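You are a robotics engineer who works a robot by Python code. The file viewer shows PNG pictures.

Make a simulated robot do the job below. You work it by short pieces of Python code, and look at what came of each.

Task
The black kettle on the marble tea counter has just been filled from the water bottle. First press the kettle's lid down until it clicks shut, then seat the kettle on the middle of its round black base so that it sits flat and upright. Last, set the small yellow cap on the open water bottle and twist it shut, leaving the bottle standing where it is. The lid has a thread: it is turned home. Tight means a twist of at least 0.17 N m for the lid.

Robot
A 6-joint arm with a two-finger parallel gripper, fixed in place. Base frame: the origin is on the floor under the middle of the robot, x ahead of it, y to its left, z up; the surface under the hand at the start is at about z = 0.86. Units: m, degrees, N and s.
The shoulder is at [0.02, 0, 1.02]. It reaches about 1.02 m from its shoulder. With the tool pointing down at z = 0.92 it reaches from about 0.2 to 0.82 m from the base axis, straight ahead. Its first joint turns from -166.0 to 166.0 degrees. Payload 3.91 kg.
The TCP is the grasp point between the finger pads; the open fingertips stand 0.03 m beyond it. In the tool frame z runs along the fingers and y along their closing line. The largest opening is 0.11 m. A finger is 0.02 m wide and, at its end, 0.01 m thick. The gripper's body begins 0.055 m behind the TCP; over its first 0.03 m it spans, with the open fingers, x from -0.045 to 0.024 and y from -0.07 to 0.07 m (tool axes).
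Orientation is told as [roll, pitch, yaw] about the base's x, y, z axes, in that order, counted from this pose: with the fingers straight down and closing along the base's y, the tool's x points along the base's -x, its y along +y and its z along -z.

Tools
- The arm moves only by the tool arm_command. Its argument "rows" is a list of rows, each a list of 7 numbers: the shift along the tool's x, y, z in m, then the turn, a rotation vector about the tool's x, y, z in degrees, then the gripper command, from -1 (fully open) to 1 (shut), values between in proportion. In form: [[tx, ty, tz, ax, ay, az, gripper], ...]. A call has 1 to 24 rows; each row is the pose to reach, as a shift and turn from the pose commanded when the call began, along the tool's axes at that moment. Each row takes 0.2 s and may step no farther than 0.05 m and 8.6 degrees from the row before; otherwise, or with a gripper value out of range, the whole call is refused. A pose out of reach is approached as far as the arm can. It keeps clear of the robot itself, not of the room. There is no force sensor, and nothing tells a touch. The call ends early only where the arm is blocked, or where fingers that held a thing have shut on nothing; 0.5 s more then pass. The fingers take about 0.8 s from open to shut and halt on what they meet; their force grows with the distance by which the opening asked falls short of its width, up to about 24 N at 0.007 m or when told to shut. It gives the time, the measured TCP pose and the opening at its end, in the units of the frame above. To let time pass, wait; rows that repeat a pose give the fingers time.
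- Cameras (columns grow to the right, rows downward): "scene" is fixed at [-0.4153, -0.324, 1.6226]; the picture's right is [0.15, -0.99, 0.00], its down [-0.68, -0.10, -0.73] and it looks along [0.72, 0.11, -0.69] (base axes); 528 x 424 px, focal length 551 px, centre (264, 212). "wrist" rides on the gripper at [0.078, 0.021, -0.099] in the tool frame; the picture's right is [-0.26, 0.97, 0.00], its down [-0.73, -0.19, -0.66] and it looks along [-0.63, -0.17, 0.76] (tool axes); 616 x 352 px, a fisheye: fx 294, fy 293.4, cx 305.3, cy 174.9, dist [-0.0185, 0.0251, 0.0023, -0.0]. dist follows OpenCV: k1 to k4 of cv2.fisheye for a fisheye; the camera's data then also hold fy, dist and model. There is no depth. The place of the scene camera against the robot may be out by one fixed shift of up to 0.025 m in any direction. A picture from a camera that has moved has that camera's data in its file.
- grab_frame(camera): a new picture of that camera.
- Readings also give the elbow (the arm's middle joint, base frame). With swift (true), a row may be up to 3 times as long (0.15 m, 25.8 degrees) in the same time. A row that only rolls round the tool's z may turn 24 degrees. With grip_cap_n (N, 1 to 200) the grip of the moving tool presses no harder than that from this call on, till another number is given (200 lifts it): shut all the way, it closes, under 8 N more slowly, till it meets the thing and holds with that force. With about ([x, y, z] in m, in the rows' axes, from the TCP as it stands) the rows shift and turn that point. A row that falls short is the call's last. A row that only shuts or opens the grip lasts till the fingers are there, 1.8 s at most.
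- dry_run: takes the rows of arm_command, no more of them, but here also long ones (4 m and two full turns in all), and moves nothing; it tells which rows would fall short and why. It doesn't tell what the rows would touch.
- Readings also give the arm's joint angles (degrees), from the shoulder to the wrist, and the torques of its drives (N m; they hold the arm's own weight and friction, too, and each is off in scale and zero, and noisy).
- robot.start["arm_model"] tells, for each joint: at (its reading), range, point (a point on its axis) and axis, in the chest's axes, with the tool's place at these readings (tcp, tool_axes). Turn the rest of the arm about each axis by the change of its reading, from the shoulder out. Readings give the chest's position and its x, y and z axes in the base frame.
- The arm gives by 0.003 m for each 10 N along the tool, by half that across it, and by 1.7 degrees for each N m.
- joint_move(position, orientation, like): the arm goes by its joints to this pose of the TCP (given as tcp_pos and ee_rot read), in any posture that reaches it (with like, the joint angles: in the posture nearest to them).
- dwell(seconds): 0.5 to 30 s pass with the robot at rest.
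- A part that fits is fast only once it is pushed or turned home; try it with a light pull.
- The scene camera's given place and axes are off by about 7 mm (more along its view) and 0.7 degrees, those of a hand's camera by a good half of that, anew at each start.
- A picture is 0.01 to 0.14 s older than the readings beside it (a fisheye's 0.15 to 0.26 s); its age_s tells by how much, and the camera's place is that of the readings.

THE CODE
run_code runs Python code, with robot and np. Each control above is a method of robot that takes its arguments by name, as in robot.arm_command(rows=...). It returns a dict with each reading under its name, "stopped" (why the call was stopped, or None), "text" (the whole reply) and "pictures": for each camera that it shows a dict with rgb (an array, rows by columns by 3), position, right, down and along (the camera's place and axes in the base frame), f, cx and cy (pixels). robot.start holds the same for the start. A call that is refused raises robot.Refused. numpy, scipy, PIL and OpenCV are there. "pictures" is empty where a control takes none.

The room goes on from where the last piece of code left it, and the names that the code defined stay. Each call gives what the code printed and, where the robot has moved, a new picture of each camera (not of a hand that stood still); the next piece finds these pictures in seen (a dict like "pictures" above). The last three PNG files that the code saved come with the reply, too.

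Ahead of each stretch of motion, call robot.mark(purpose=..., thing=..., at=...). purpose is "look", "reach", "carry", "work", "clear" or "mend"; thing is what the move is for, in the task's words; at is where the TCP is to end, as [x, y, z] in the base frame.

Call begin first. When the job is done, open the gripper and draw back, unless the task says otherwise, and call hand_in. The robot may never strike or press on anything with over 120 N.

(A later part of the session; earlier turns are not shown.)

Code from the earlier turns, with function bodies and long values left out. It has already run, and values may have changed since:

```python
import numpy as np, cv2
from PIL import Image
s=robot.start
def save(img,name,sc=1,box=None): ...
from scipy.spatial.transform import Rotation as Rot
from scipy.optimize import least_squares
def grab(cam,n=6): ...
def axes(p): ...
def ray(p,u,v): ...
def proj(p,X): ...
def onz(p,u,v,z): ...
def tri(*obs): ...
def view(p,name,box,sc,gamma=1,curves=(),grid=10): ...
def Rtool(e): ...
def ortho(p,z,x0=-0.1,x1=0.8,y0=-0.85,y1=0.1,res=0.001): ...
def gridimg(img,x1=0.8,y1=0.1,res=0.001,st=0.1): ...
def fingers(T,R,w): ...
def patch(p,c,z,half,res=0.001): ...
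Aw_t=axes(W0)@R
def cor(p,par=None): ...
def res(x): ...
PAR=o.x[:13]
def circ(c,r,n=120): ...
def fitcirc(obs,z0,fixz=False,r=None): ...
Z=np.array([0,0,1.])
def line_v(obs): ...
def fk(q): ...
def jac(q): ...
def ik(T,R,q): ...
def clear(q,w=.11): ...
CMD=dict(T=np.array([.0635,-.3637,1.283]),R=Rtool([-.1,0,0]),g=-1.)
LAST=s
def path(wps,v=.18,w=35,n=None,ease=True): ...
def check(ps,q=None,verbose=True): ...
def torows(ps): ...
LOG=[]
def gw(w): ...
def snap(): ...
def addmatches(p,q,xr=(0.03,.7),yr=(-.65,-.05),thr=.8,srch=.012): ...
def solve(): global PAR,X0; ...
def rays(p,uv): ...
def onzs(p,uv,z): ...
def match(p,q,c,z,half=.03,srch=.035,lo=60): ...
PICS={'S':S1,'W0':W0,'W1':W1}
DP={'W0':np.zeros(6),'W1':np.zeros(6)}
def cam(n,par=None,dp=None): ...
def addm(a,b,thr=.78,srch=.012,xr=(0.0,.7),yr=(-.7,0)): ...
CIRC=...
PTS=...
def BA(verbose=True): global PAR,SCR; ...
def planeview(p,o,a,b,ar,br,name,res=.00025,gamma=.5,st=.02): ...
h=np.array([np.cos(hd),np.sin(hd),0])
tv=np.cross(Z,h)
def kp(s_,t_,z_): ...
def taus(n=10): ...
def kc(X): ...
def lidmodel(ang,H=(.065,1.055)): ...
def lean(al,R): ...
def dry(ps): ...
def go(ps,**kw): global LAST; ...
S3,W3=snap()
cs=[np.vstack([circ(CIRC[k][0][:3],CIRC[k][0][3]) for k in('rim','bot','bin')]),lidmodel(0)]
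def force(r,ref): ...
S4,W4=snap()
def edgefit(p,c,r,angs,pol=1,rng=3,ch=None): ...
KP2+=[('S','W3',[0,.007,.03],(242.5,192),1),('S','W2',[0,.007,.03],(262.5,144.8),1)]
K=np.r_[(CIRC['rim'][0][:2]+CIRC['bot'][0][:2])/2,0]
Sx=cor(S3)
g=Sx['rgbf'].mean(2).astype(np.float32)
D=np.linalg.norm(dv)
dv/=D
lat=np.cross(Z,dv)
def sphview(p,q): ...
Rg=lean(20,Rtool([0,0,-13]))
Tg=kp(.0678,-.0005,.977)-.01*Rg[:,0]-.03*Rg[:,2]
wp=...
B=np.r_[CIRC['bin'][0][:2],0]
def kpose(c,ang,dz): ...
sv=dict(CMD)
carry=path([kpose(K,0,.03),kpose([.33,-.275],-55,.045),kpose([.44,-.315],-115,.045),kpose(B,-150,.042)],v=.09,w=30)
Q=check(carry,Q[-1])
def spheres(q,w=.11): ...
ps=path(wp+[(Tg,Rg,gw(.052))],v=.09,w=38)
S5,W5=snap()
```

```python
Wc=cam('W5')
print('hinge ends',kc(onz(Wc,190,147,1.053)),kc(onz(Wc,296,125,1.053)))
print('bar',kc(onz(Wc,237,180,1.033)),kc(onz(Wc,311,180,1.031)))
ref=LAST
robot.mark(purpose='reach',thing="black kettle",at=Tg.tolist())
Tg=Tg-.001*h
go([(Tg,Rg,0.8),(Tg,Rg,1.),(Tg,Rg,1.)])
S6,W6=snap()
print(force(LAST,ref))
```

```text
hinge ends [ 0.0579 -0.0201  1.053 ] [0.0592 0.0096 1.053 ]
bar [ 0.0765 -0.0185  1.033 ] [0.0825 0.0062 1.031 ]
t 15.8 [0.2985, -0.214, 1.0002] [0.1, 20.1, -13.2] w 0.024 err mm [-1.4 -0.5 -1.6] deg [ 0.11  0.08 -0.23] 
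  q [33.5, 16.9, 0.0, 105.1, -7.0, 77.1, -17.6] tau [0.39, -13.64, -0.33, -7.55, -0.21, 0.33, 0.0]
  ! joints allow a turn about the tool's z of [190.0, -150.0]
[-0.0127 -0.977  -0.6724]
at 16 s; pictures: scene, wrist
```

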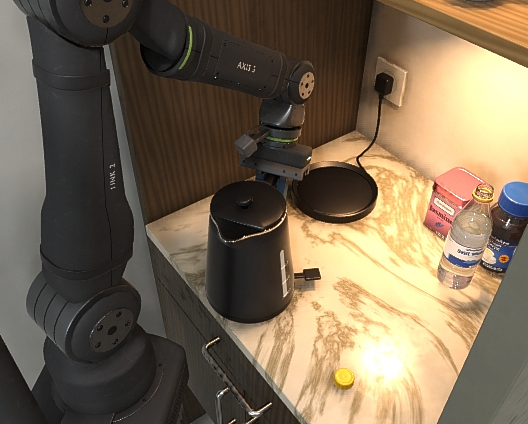

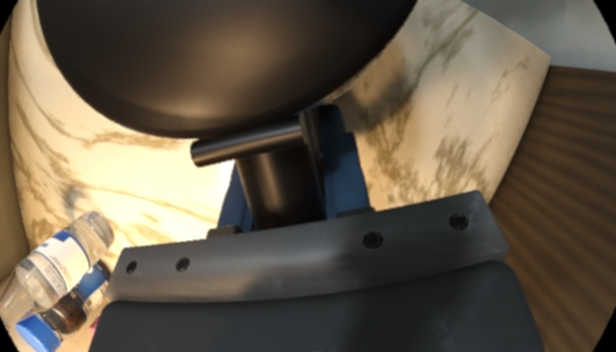

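```python
PICS['W6']=W6; DP['W6']=np.zeros(6)
for n,p in PICS.items():
    if n[0]=='W':
        c=p['R'].T@(p['position']-p['T']); print(n,c,'base-frame diff',p['R']@(c-[.078,.021,-.099]),Rot.from_matrix((axes(p)@p['R'])@Aw_t.T).as_rotvec(degrees=True))
for c,r in LOG: print(fk(r['joint angles'])[0]-r['tcp_pos'],np.array(r['tcp_pos'])-c['T'])
view(cam('W6'),'a.png',(160,60,420,260),4,.5,[fingers(W6['T'],W6['R'],.024)],grid=20)
d=np.abs(S6['rgbf']-S5['rgbf']).mean(2); save((d*6).clip(0,255).astype(np.uint8),'b.png',4,(180,120,340,340))
```

```text
W0 [ 0.0765  0.0229 -0.0995] base-frame diff [0.0015 0.0019 0.0005] [-0.  0.  0.]
W1 [ 0.0776  0.0203 -0.1   ] base-frame diff [0.0008 0.0003 0.001 ] [-0.0171  0.1144  0.0556]
W2 [ 0.0793  0.0187 -0.0993] base-frame diff [ 0.0019 -0.0018  0.0003] [-0.0891 -0.0285 -0.0786]
W3 [ 0.0777  0.02   -0.099 ] base-frame diff [ 0.001   0.0001 -0.0003] [0.1623 0.1648 0.1455]
W4 [ 0.0761  0.0197 -0.0984] base-frame diff [ 0.0014  0.0017 -0.001 ] [0.0251 0.1193 0.0616]
W5 [ 0.078   0.021  -0.0988] base-frame diff [-0.0001 -0.     -0.0001] [ 0.0439 -0.0068  0.1411]
W6 [ 0.0779  0.0211 -0.1006] base-frame diff [ 0.0006 -0.      0.0015] [0.0126 0.0598 0.0999]
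[-0.0005 -0.0009  0.0003] [ 0.0008  0.0009 -0.0006]
[ 0.0005 -0.0005 -0.0003] [ 0.0685 -0.0146  0.0426]
[ 0.0002  0.0002 -0.0003] [ 0.     -0.0004  0.0005]
[ 0.0006  0.0008 -0.001 ] [ 0.0016 -0.0027  0.0127]
[ 0.0004  0.0001 -0.0005] [-0.0014 -0.     -0.0013]
[0.0003 0.0003 0.0005] [-0.0014 -0.0005 -0.0016]
at 16 s; pictures: a.png, b.png
```

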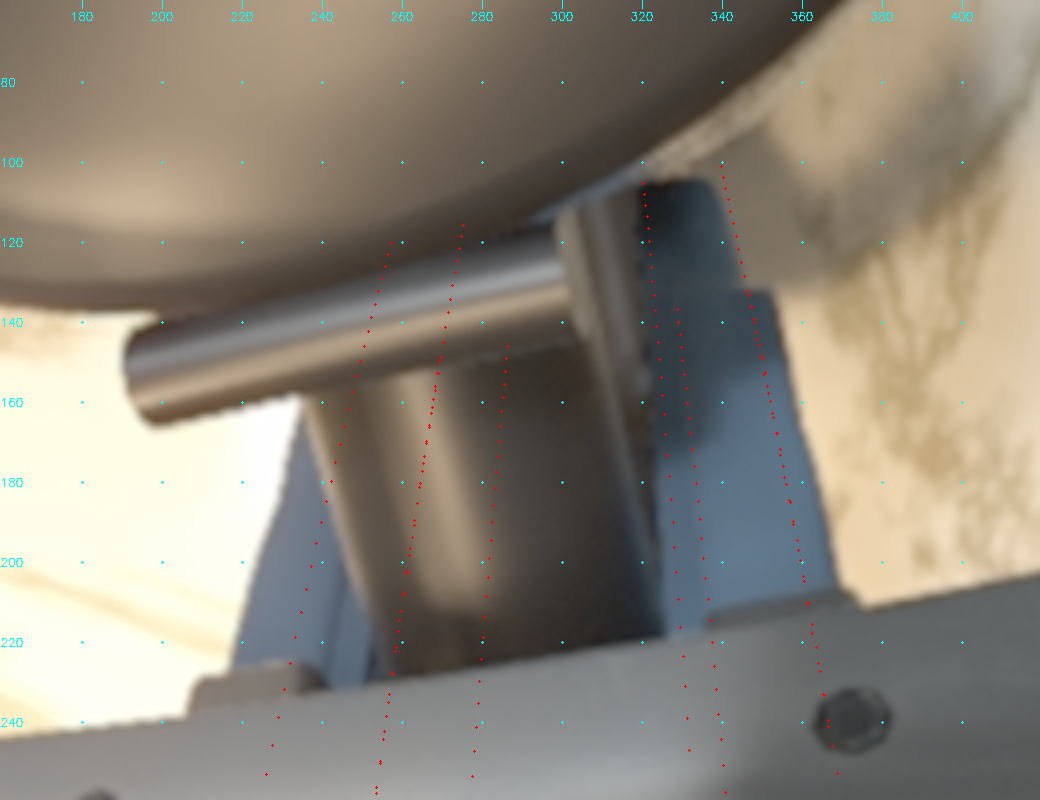

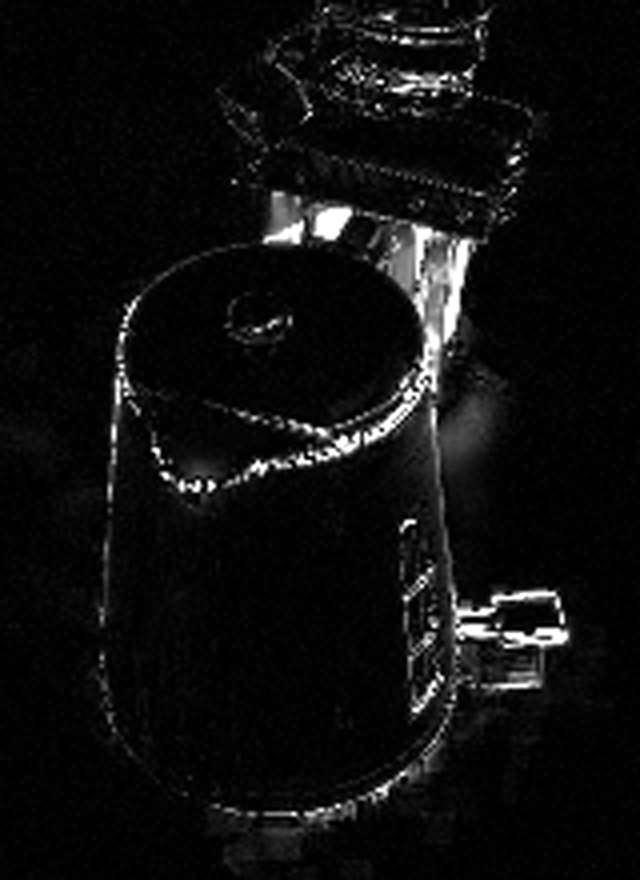

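```python
ref=LAST
ps=path([kpose(K,0,.036)],v=.04)
robot.mark(purpose='carry',thing="black kettle",at=ps[-1][0].tolist())
go(ps); print(force(LAST,ref))
S7,W7=snap()
view(W7,'a.png',(160,60,420,260),4,.5,grid=20)
view(cor(S7),'b.png',(180,120,390,340),5,.5,[circ(CIRC[k][0][:3]+.036*Z,CIRC[k][0][3]) for k in('rim','bot')],grid=20)
```

```text
t 18.0 [0.3008, -0.2138, 1.0348] [0.2, 19.2, -13.1] w 0.024 err mm [ 0.9 -0.3 -3. ] deg [ 0.   -0.82 -0.17] 
  q [33.6, 13.8, 0.0, 102.7, -6.5, 81.8, -18.4] tau [-0.42, -15.89, -0.24, -11.58, -0.77, 2.18, 0.06]
  ! joints allow a turn about the tool's z of [190.0, -150.0]
[ 2.2261 -0.0704  9.0773]
at 18 s; pictures: scene, wrist, a.png, b.png
```

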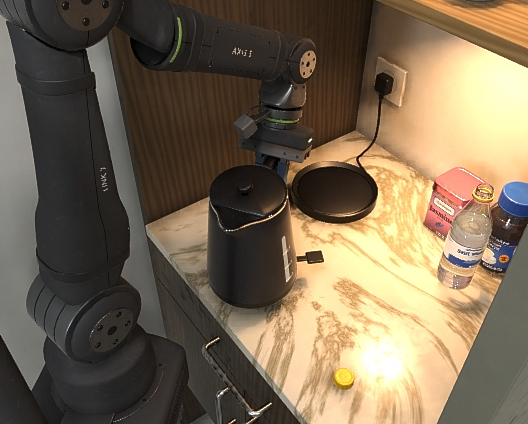

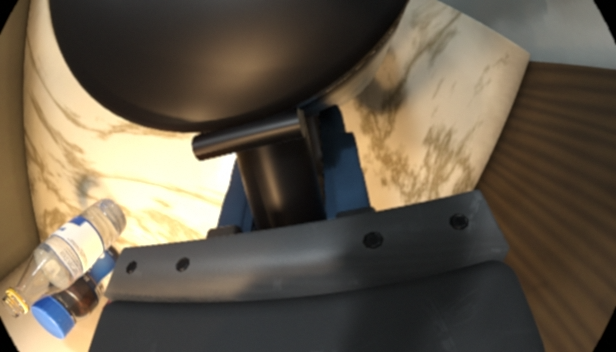

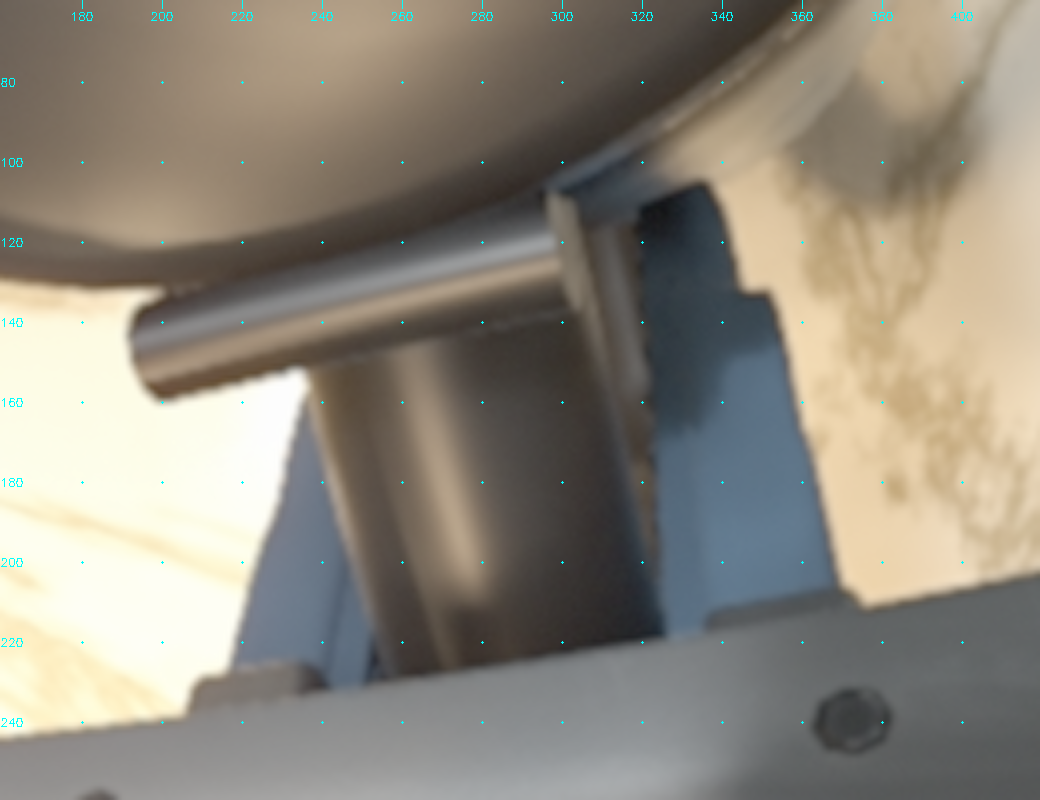

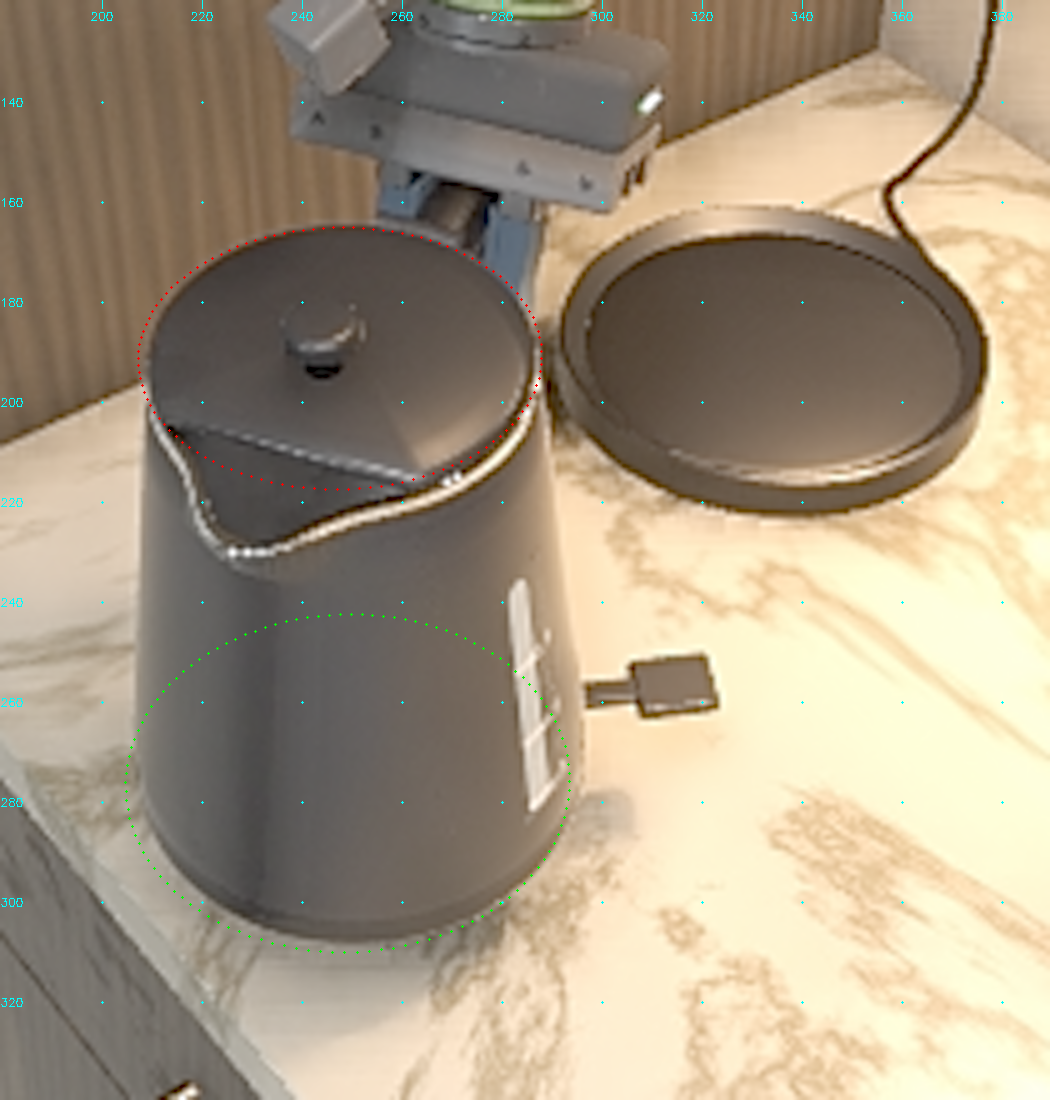

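```python
CN=np.array([.078,.021,-.099]); 
AN=Rot.from_matrix([axes(p)@p['R'] for n,p in PICS.items() if n[0]=='W']).mean().as_matrix()
def fixpic(p,q):
    if 'fixed' in p: return
    tf,rf,_,_=fk(q); A=Rot.from_matrix(axes(p)).as_matrix()
    R=Rot.from_matrix([p['R'],rf,A.T@AN]).mean().as_matrix(); T=.4*p['T']+.4*tf+.2*(p['position']-R@CN)
    p.update(T=T,R=R,position=T+R@CN,fixed=1); p['right'],p['down'],p['along']=AN@R.T
PICS['W7']=W7; DP['W7']=np.zeros(6)
for i,r in enumerate([s]+[r for c,r in LOG]): fixpic(PICS['W%d'%i],r['joint angles'])
def snap(name=None):
    a=grab('scene');b=grab('wrist')
    for p in(a,b): p['T']=np.array(LAST['tcp_pos']);p['R']=Rtool(LAST['ee_rot']);p['w']=LAST['width'];p['cmd']=dict(CMD)
    fixpic(b,LAST['joint angles'])
    if name: PICS[name]=b; DP[name]=np.zeros(6)
    return a,b
addm('W0','W5');addm('S','W5');addm('S','W7');addm('W1','W5')
BA()
K0=K.copy(); K=np.r_[(CIRC['rim'][0][:2]+CIRC['bot'][0][:2])/2,0]; print(K,K0)
```

```text
W0 W5 42 [-0.0034  0.0007] [0.0012 0.0009]
S W5 27 [-0.0053 -0.0012] [0.0011 0.0011]
S W7 27 [-0.0033 -0.0032] [0.0008 0.001 ]
W1 W5 none
rim [ 0.214  -0.1937  1.0534  0.0606] [0.001  0.0008 0.0014 0.0004]
bot [ 0.2124 -0.1937  0.8623  0.0768] [0.0013 0.0009 0.0026 0.001 ]
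bin [ 0.4915 -0.3268  0.8765  0.0788] [0.0024 0.001  0.0028 0.0009]
btop [ 0.4934 -0.3262  0.8794  0.09  ] [0.003  0.001  0.003  0.0006]
bbot [ 0.4905 -0.3262  0.8643  0.0887] [0.0024 0.001  0.0019 0.0018]
spout [ 0.1359 -0.1771  1.0576] [0.0011 0.0014 0.002 ]
switch [ 0.2425 -0.3023  0.8836] [0.0016 0.0012 0.0033]
[ 0.0085  0.0131  0.004  -0.01   -0.0029  0.0042  0.0031  0.002  -0.0033
 -0.     -0.002   0.0029  0.858 ] [0.0017 0.0014 0.0017 0.0014 0.0017 0.002  0.0004 0.0005 0.0009 0.0018
 0.0018 0.0021 0.0012]
{('S', 'W0'): 0.7, ('S', 'W1'): 0.3, ('W0', 'W1'): 0.8, ('W1', 'W2'): 0.8, ('W1', 'W3'): 0.9, ('W3', 'W4'): 0.7, ('W0', 'W5'): 0.9, ('S', 'W5'): 1.0, ('S', 'W7'): 0.7, 'kp': 0.8, 'scr': 0.2, ('rim', 'S'): 0.8, ('rim', 'W0'): 1.1, ('rim', 'W1'): 1.4, ('bot', 'S'): 0.2, ('bot', 'W0'): 0.5, ('bot', 'W1'): 0.9, ('bin', 'S'): 0.3, ('bin', 'W1'): 0.5, ('bin', 'W2'): 0.3, ('bin', 'W3'): 0.3, ('btop', 'S'): 0.8, ('btop', 'W1'): 0.6, ('bbot', 'S'): 0.5, ('bbot', 'W0'): 1.3, ('bbot', 'W1'): 0.9, ('bbot', 'W2'): 0.3, ('bbot', 'W3'): 0.4, 'spout': 0.8, 'switch': 0.2, 'pri': 0.7, 'W0': 0.4, 'W1': 0.4, 'W2': 0.3, 'W3': 0.3, 'W4': 0.3, 'W5': 1.2, 'W6': 0.0, 'W7': 0.3}
[ 0.2132 -0.1937  0.    ] [ 0.2157 -0.1935  0.    ]
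at 18 s; pictures: none, as the robot has not moved
```

```python
Sx=cor(S6)
def oncone(p,u,v):
    o,d=ray(p,u,v)
    for t in np.arange(.5,1.2,.0002):
        X=o+t*d
        if np.linalg.norm((X-K)[:2])<.077-(X[2]-.875)*.096: return X
def track(a,b,uv,guess,hw=5,sr=5):
    A=cv2.resize(cv2.getRectSubPix(a['rgbf'].mean(2).astype(np.float32),(2*hw+1,2*hw+1),uv),None,fx=8,fy=8,interpolation=cv2.INTER_CUBIC)
    Bm=cv2.resize(cv2.getRectSubPix(b['rgbf'].mean(2).astype(np.float32),(2*(hw+sr)+1,2*(hw+sr)+1),guess),None,fx=8,fy=8,interpolation=cv2.INTER_CUBIC)
    r=cv2.matchTemplate(Bm,A,cv2.TM_CCOEFF_NORMED); i,j=np.unravel_index(r.argmax(),r.shape); return np.array(guess)+[j/8-sr,i/8-sr],r.max()
F=[((228,241),PTS['spout'][0][2],(226,230)),((244.3,203),1.078,(244,190)),((312.5,274),PTS['switch'][0][2],(314.5,256.5)),((281.5,251),None,(283.5,236)),((284,297),None,(286.5,281))]
KF=[];uv7=[]
for uv,z,gs in F:
    KF.append(onz(Sx,*uv,z) if z else oncone(Sx,*uv)); t_=track(S5,S7,uv,gs); uv7.append(t_[0]); print(kc(KF[-1]),t_)
KF=np.array(KF);uv7=np.array(uv7); piv=kp(.097,0,1.031)
def ktr(x,P): return (P-piv)@Rot.from_rotvec(x[3]*h+x[4]*tv+x[5]*Z).as_matrix().T+piv+x[0]*h+x[1]*tv+x[2]*Z
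d0=W7['T']+W7['R']@W6['R'].T@(piv-W6['T'])-piv; d0=np.array([d0@h,d0@tv,d0[2]]); print(d0)
o=least_squares(lambda x:np.r_[((proj(Sx,ktr(x,KF))-uv7)/.4).ravel(),(x[:3]-d0)/.001],np.zeros(6)); print(o.x[:3],np.degrees(o.x[3:]),o.fun.round(1))
x7=o.x; ZC=PAR[12]; print('foot',kc(ktr(x7,K+ZC*Z)))
```

```text
[-0.0804 -0.0029  1.0576] (array([228.25, 230.  ]), np.float32(0.8185052))
[-0.0169 -0.0017  1.078 ] (array([243.875, 189.875]), np.float32(0.92072994))
[ 0.0533 -0.0991  0.8836] (array([314.875, 256.125]), np.float32(0.78403383))
[-0.0165 -0.0631  0.9975] (array([283.25 , 236.375]), np.float32(0.9934599))
[-0.021  -0.0722  0.8928] (array([286.625, 281.125]), np.float32(0.9796568))
[0.0014 0.0006 0.0352]
[0.0015 0.0012 0.0356] [ 0.4712 -4.1075  0.793 ] [ 0.1 -0.2  0.2 -0.1  0.4  0.1 -0.3  0.7 -0.  -0.2  0.1  0.6  0.3]
foot [0.0142 0.0014 0.8871]
at 18 s; pictures: none, as the robot has not moved
```

```python
foot0=ktr(x7,K+ZC*Z); C7=dict(CMD); Rlev=Rot.from_rotvec(-x7[4]*tv-.5*x7[3]*h).as_matrix()
B=np.r_[(CIRC['bin'][0][:2]+CIRC['btop'][0][:2]+CIRC['bbot'][0][:2])/3,0]; print(B)
def kpose(c,ang,z,g=1.):
    Rz=Rot.from_euler('z',ang,degrees=True).as_matrix()@Rlev; return (np.r_[c[0],c[1],z]+Rz@(C7['T']-foot0),Rz@C7['R'],g)
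print('shelf',line_v([(cam('S'),450,33),(cam('S'),527,67),(cam('W0'),10,279),(cam('W0'),60,305),(cam('W0'),95,322)]))
wp=[kpose([.295,-.235],-45,.897),kpose([.385,-.28],-108,.899),kpose(B,-160,.897)]
carry=path(wp,v=.12,w=38); Q=check(carry); dry(carry)
for q in Q[::2]: print(clear(q,.024)['shelf'],fk(q)[2][5])
```

```text
[ 0.4918 -0.3264  0.    ]
shelf (array([0.5019, 1.33  ]), array([ 0.0003, -0.0003,  0.0005,  0.0004, -0.0009]))
24 rows; qmin [ 34.  14.   0.  84.  -7.  54. -18.] qmax [ 57.  28.   0. 102.  27.  91. 111.] end [ 49.  19.   0.  96.  25.  54. 111.] {'shelf': (0.027, 'fore'), 'Lwall': (0.105, 'body'), 'Rwall': (0.252, 'wrist'), 'back': (0.187, 'cam'), 'top': (0.146, 'finger')}
every row is in reach
(0.071, 'wrist') [ 0.3699 -0.2351  1.2304]
(0.055, 'wrist') [ 0.3821 -0.2798  1.2304]
(0.039, 'fore') [ 0.3906 -0.3322  1.2301]
(0.03, 'fore') [ 0.3867 -0.3731  1.2293]
(0.027, 'fore') [ 0.3686 -0.3997  1.2297]
(0.027, 'fore') [ 0.3475 -0.4188  1.2304]
(0.03, 'fore') [ 0.3259 -0.4289  1.2309]
(0.035, 'fore') [ 0.3053 -0.4282  1.2311]
(0.043, 'fore') [ 0.2903 -0.4168  1.2311]
(0.045, 'wrist') [ 0.2911 -0.3985  1.2307]
(0.047, 'wrist') [ 0.3049 -0.3736  1.2299]
(0.049, 'wrist') [ 0.3216 -0.3503  1.2292]
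at 18 s; pictures: scene, wrist
```

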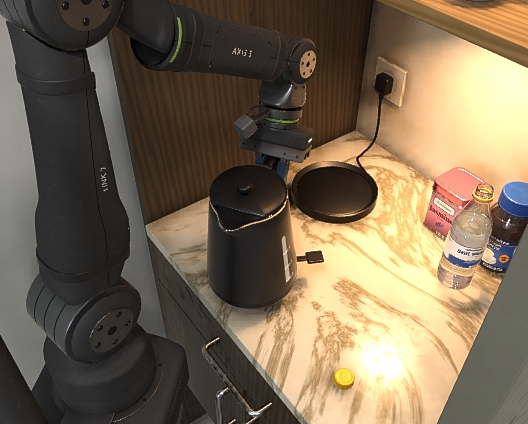

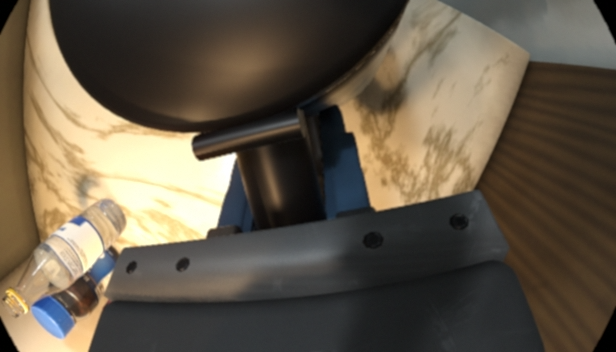

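```python
robot.mark(purpose='carry',thing="black kettle",at=kpose(B,-160,.875)[0].tolist())
go(carry)
S8,W8=snap('W8')
view(W8,'a.png',(160,60,420,260),4,.5,grid=20)
view(cor(S8),'b.png',(255,50,405,235),6,.5,[circ(B+.899*Z,.0768),circ(CIRC['btop'][0][:3],CIRC['btop'][0][3]),circ(B+(.897+.195)*Z,.06)],grid=20)
view(cor(S8),'c.png',(275,140,395,235),9,.45,grid=10)
```

```text
t 23.6 [0.4057, -0.3391, 1.0416] [-0.8, 23.4, -173.4] w 0.024 err mm [-1.3 -2.8 -0.4] deg [ 0.41  0.76 -0.08] 
  q [48.9, 19.7, 0.0, 95.0, 24.2, 54.7, 112.0] tau [-0.26, -23.49, -0.28, -15.3, 2.0, -0.87, 0.0]
  ! joints allow a turn about the tool's z of [60.0, -280.0]
at 24 s; pictures: scene, wrist, a.png, b.png, c.png
```

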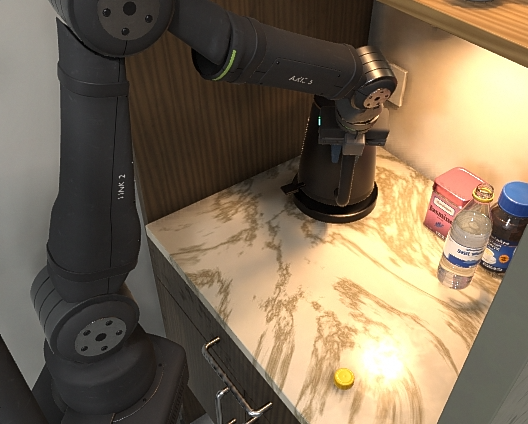

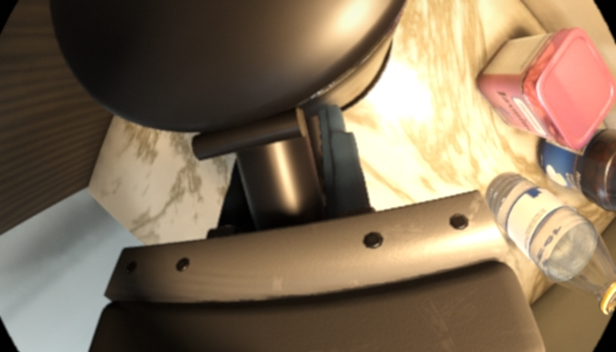

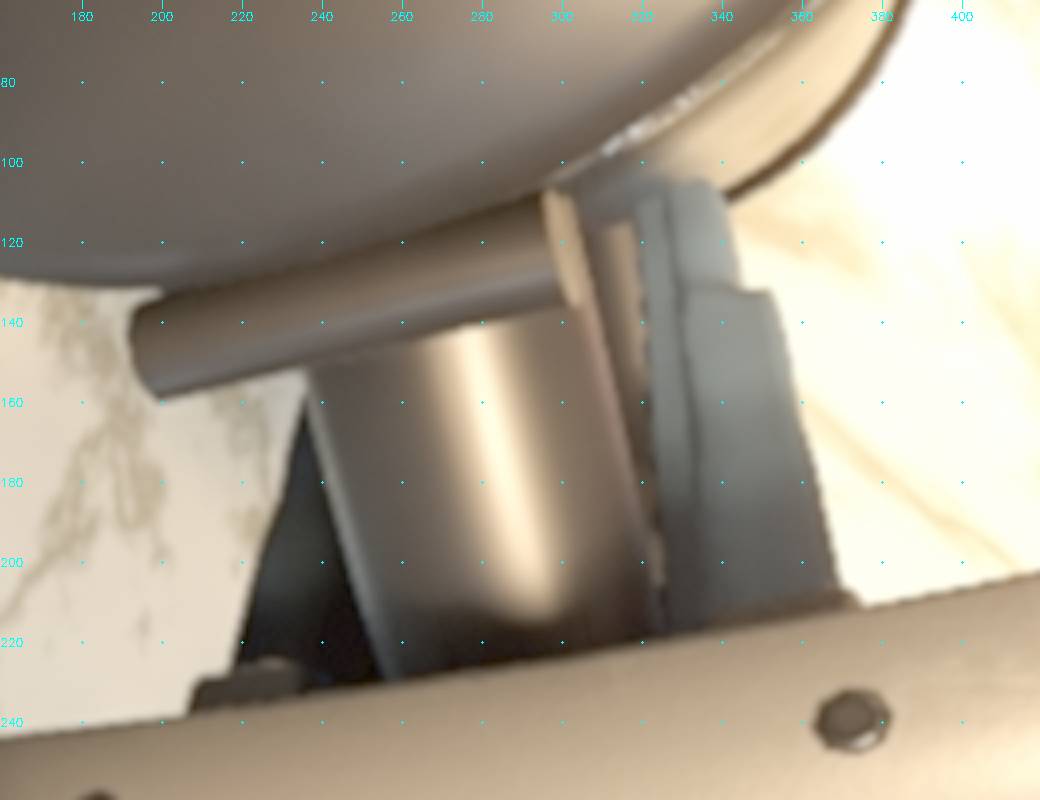

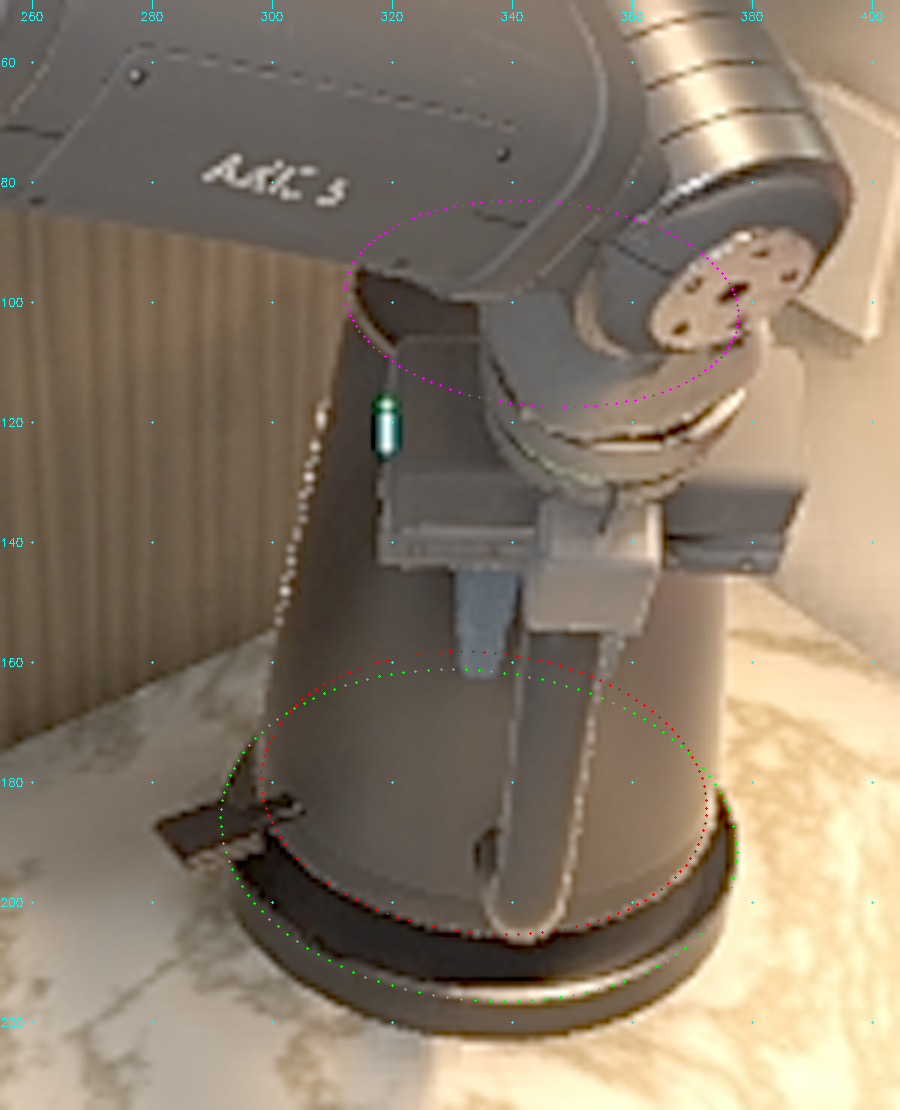

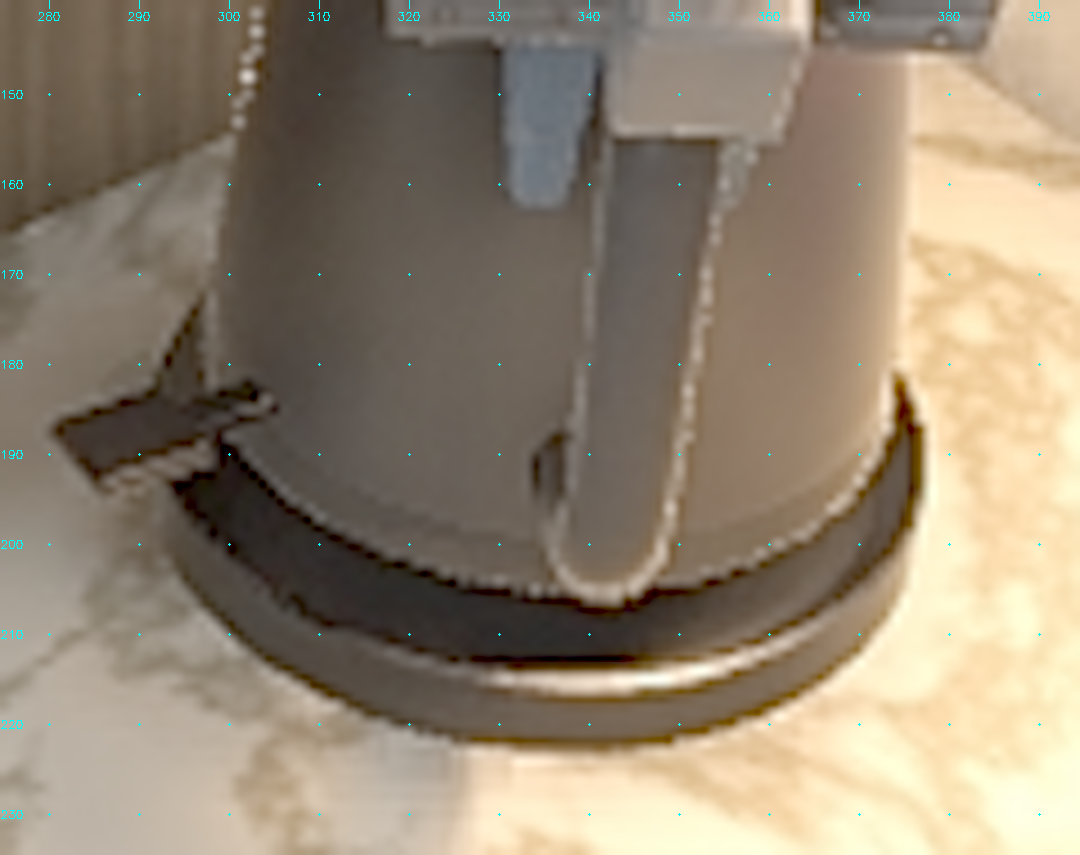

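```python
PICS['S8']=S8
addm('S','W8');addm('S8','W8')
c=CIRC['btop'][0]; CIRC['btop'][1]['W8']=[(360,99.5),(380,74),(350,106.3)]
e=edgefit(cam('W8'),c[:3],c[3],np.arange(-150,-105,8)); print(e); CIRC['btop'][1]['W8']=e
BA()
B=np.r_[(CIRC['bin'][0][:2]+CIRC['btop'][0][:2]+CIRC['bbot'][0][:2])/3,0]; print('B',B)
w7,w8=cam('W7'),cam('W8')
ft=w8['T']+w8['R']@w7['R'].T@(foot0-w7['T']); print('foot',ft)
print(fitcirc([(cam('S'),*a) for a in [(302,191),(310,198.5),(320,203),(330,205.3),(350,205),(360,201.5),(368,196),(373,189)]],ft[2]+.004,True,.0768))
view(w8,'a.png',(280,0,440,140),6,.5,[circ(c[:3],c[3]),circ(ft+.01*Z,.0772)],grid=20)
```

```text
S W8 16 [-0.001  -0.0002] [0.0008 0.0008]
S8 W8 25 [-0.0012  0.0001] [0.0009 0.001 ]
[(np.float32(353.13937), np.float32(104.53822)), (np.float32(363.43652), np.float32(96.99388)), (np.float32(371.90146), np.float32(87.49862)), (np.float32(379.46085), np.float32(77.357864)), (np.float32(385.37067), np.float32(66.21365)), (np.float32(389.27646), np.float32(54.281338))]
rim [ 0.214  -0.1939  1.0535  0.0605] [0.001  0.0008 0.0014 0.0004]
bot [ 0.2123 -0.194   0.8627  0.0768] [0.0012 0.0009 0.0025 0.001 ]
bin [ 0.491  -0.3272  0.8769  0.0788] [0.0023 0.0008 0.0027 0.0009]
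btop [ 0.4937 -0.3267  0.8791  0.09  ] [0.001  0.0008 0.0016 0.0005]
bbot [ 0.4902 -0.3266  0.8646  0.0887] [0.0023 0.0008 0.0019 0.0018]
spout [ 0.1359 -0.1772  1.0576] [0.001  0.0014 0.002 ]
switch [ 0.2423 -0.3025  0.8839] [0.0016 0.0011 0.0033]
[ 0.0087  0.0136  0.0038 -0.01   -0.0037  0.0043  0.003   0.0019 -0.0034
 -0.0002 -0.0018  0.0027  0.8586] [0.0016 0.0013 0.0017 0.0012 0.0014 0.0017 0.0004 0.0005 0.0009 0.0017
 0.0015 0.0019 0.0011]
{('S', 'W0'): 0.7, ('S', 'W1'): 0.3, ('W0', 'W1'): 0.9, ('W1', 'W2'): 0.8, ('W1', 'W3'): 0.9, ('W3', 'W4'): 0.7, ('W0', 'W5'): 0.9, ('S', 'W5'): 1.0, ('S', 'W7'): 0.7, ('S', 'W8'): 0.7, ('S8', 'W8'): 0.7, 'kp': 0.8, 'scr': 0.2, ('rim', 'S'): 0.8, ('rim', 'W0'): 1.1, ('rim', 'W1'): 1.4, ('bot', 'S'): 0.2, ('bot', 'W0'): 0.5, ('bot', 'W1'): 0.9, ('bin', 'S'): 0.3, ('bin', 'W1'): 0.5, ('bin', 'W2'): 0.3, ('bin', 'W3'): 0.2, ('btop', 'S'): 0.8, ('btop', 'W1'): 0.5, ('btop', 'W8'): 0.3, ('bbot', 'S'): 0.5, ('bbot', 'W0'): 1.2, ('bbot', 'W1'): 0.9, ('bbot', 'W2'): 0.3, ('bbot', 'W3'): 0.4, 'spout': 0.7, 'switch': 0.2, 'pri': 0.7, 'W0': 0.5, 'W1': 0.4, 'W2': 0.3, 'W3': 0.3, 'W4': 0.3, 'W5': 1.2, 'W6': 0.0, 'W7': 0.3, 'W8': 0.4}
B [ 0.4916 -0.3268  0.    ]
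foot [ 0.4909 -0.3268  0.899 ]
(array([ 0.4847, -0.3273,  0.903 ,  0.0768]), np.float64(0.0015066563973853558))
at 24 s; pictures: a.png
```

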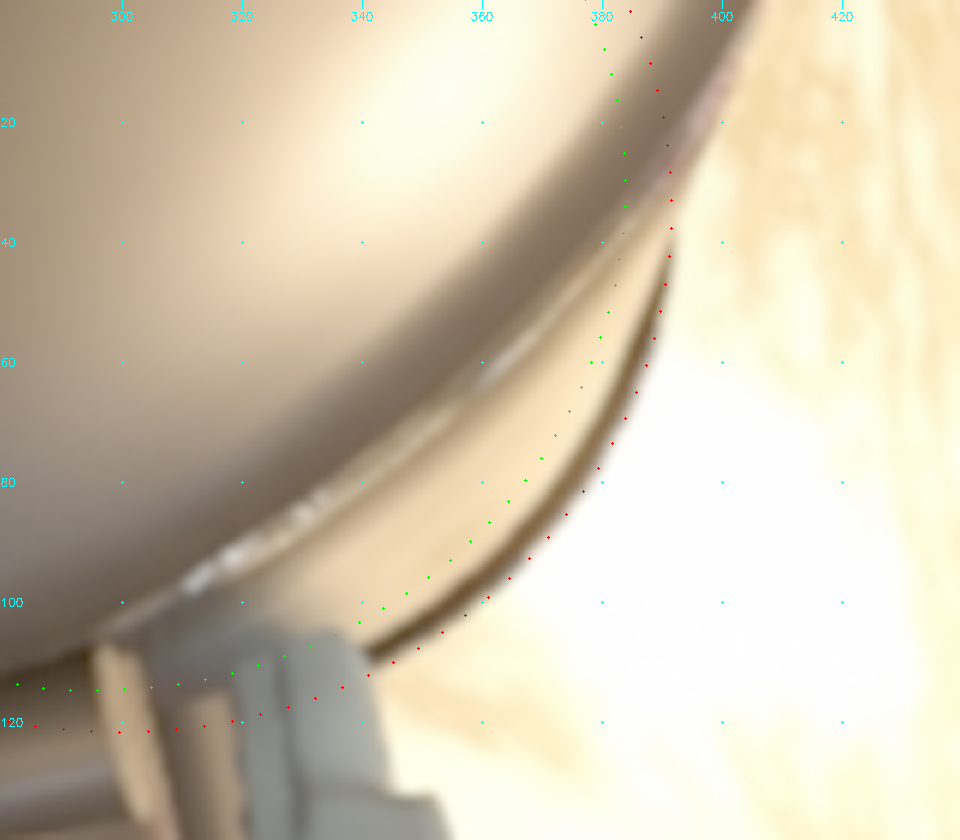

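```python
cb=CIRC['bot'][0]; cb0=circ(cb[:3],cb[3],240); cb7=ktr(x7,cb0); cb8=(cb7-w7['T'])@w7['R']@w8['R'].T+w8['T']
ims=[]
for n,cc in(('W6',cb0),('W7',cb7),('W8',cb8)):
    view(cam(n),'t.png',(295,20,405,200),4,1.3,[cc],grid=20); ims.append(np.array(Image.open('t.png')))
Image.fromarray(np.hstack(ims)).save('a.png')
view(cor(S7),'b.png',(195,240,330,330),8,.5,[cb7],grid=10)
view(cor(S8),'c.png',(275,140,395,235),9,.45,[cb8],grid=10)
sw=ktr(x7,KF[2:3]); print(proj(cor(S8),(sw-w7['T'])@w7['R']@w8['R'].T+w8['T']))
```

```text
[[288.2814 187.0852]]
at 24 s; pictures: a.png, b.png, c.png
```

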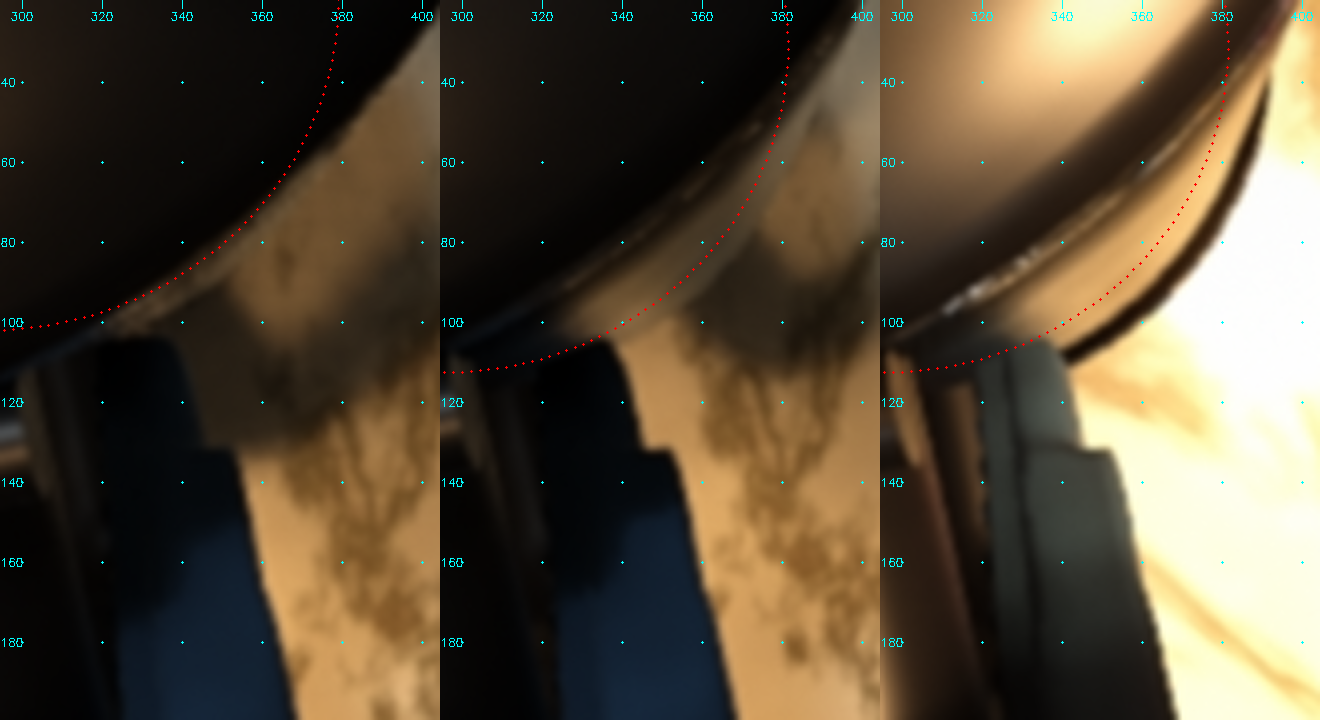

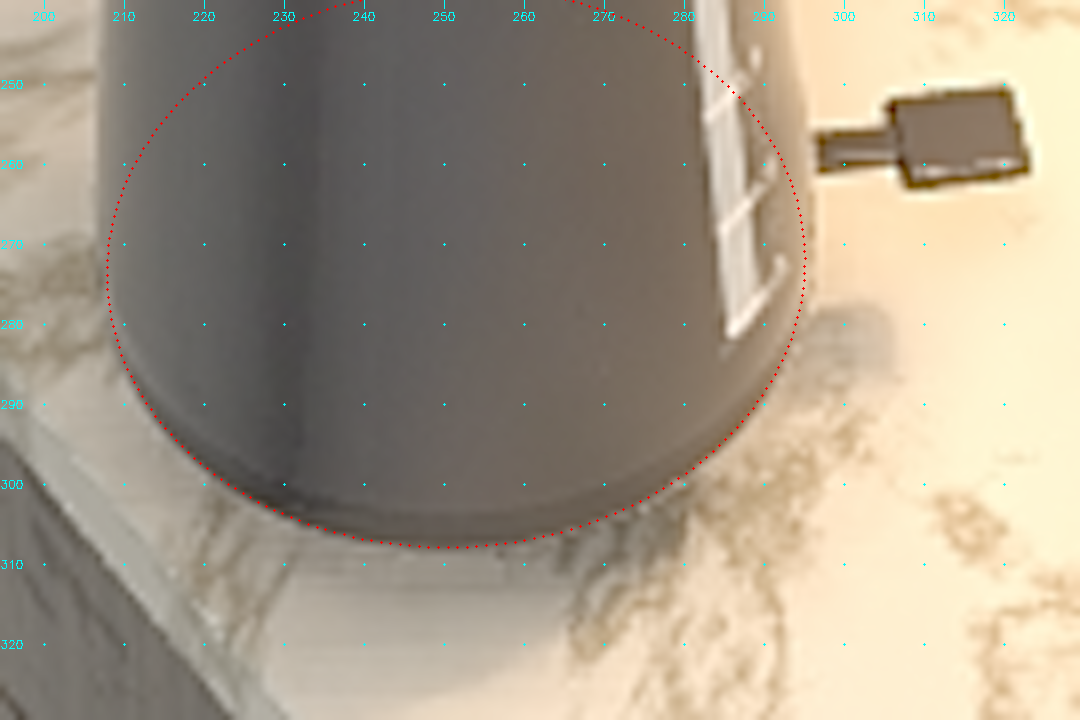

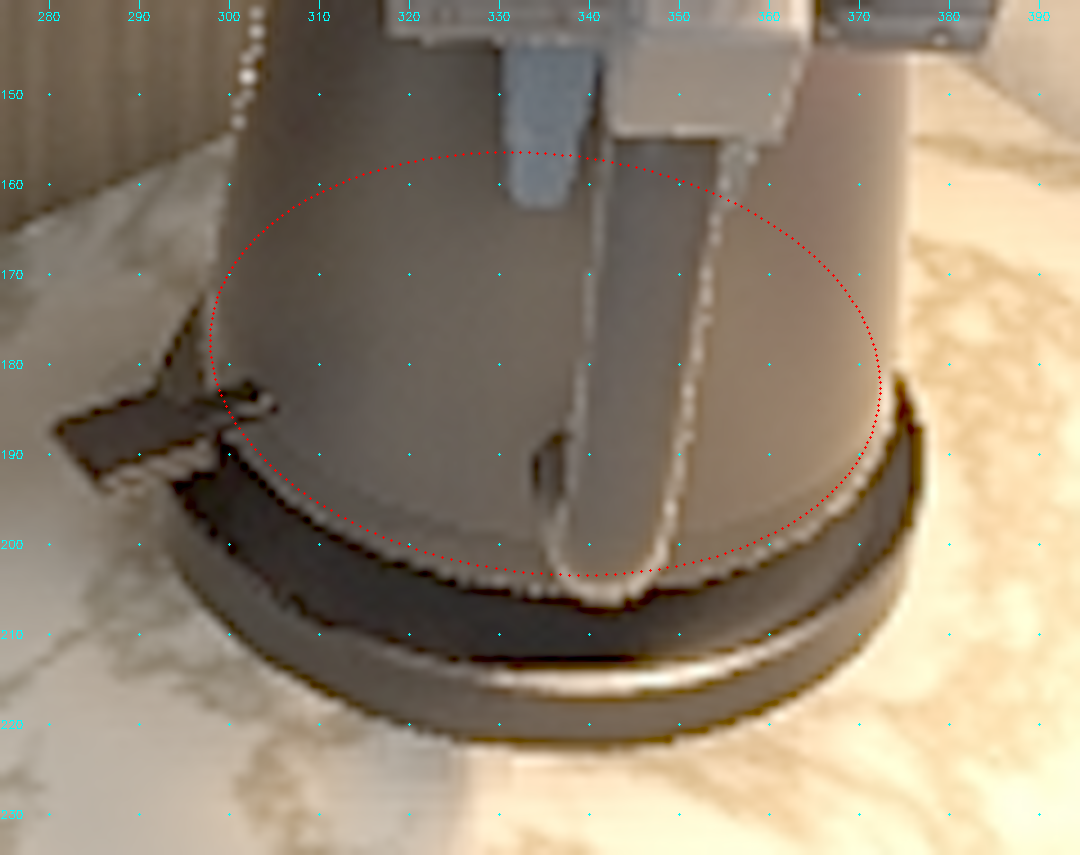

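```python
ref=LAST
Bt=np.array([.4918+.0035,-.3264])
ps=path([kpose(Bt,-160,.887),kpose(Bt,-160,.872)],v=.025)
robot.mark(purpose='carry',thing="black kettle",at=ps[-1][0].tolist())
go(ps); print(force(LAST,ref))
S9,W9=snap('W9')
view(W9,'a.png',(160,20,420,220),4,.7,grid=20)
view(cor(S9),'c.png',(275,140,395,235),9,.45,grid=10)
w9=cam('W9'); print(w9['T']+w9['R']@w7['R'].T@(foot0-w7['T']))
```

```text
t 25.5 [0.4088, -0.3367, 1.017] [-0.4, 24.3, -173.2] w 0.024 err mm [-1.8 -0.5  0. ] deg [ 0.15 -0.18 -0.04] 
  q [48.8, 21.6, 0.0, 96.9, 26.4, 50.6, 109.3] tau [1.26, -22.45, -0.33, -12.51, 1.39, -0.9, -0.01]
  ! joints allow a turn about the tool's z of [60.0, -280.0]
[-5.2136  0.5576 -2.381 ]
[ 0.4966 -0.3264  0.8756]
at 26 s; pictures: scene, wrist, a.png, c.png
```

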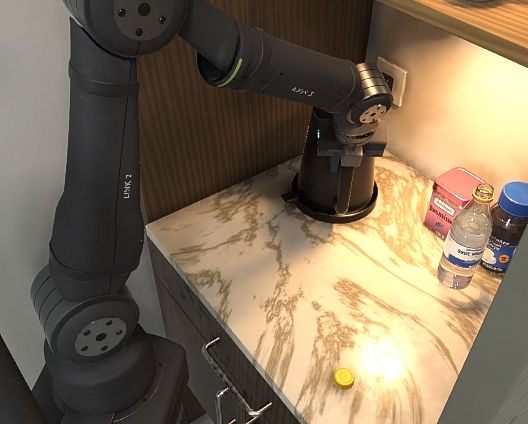

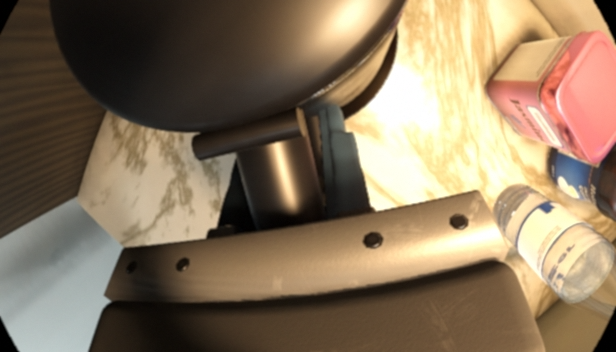

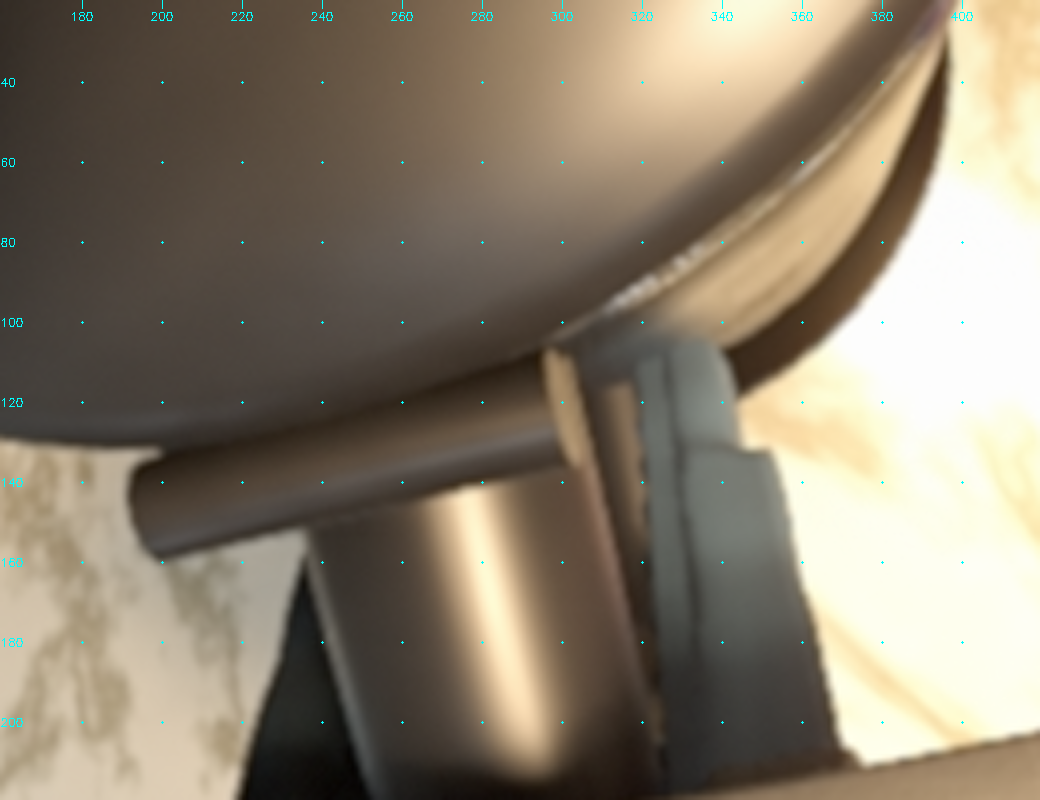

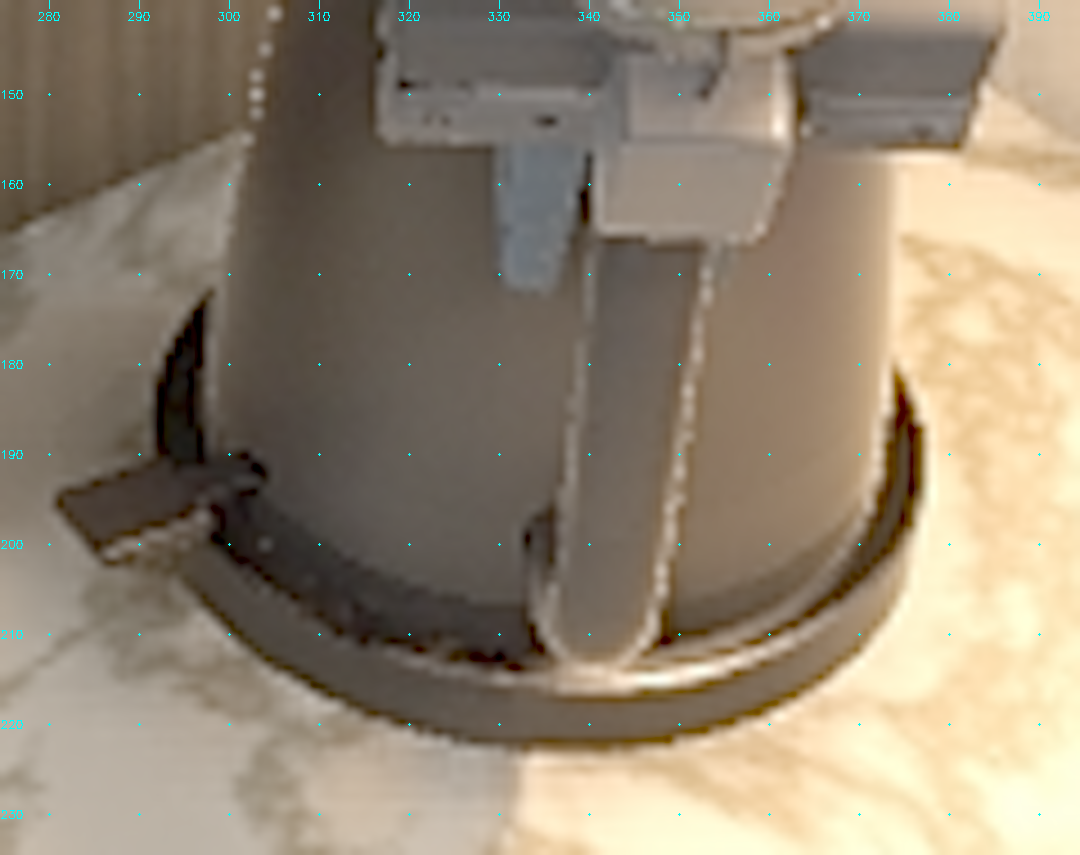

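```python
ps=path([kpose(Bt-[.001,0],-160,.868)],v=.02,n=2)
go(ps); print(force(LAST,ref))
S10,W10=snap('W10')
view(W10,'a.png',(160,20,420,220),4,.7,grid=20)
view(cor(S10),'c.png',(275,140,395,235),9,.45,grid=10)
w9=cam('W10'); print(w9['T']+w9['R']@w7['R'].T@(foot0-w7['T']))
print(track(S9,S10,(288,196),(288,196)))
```

```text
t 26.2 [0.4079, -0.3378, 1.017] [-0.5, 24.8, -173.4] w 0.024 err mm [-1.7 -1.6  4. ] deg [ 0.3  -0.66 -0.2 ] 
  q [49.1, 21.5, 0.0, 97.2, 27.1, 50.5, 108.6] tau [1.68, -16.5, -0.29, -8.18, 0.38, -0.74, -0.02]
  ! joints allow a turn about the tool's z of [60.0, -280.0]
[ -5.6543  -0.2612 -14.0841]
[ 0.4964 -0.3265  0.876 ]
(array([288.125, 195.875]), np.float32(0.9770543))
at 26 s; pictures: scene, wrist, a.png, c.png
```

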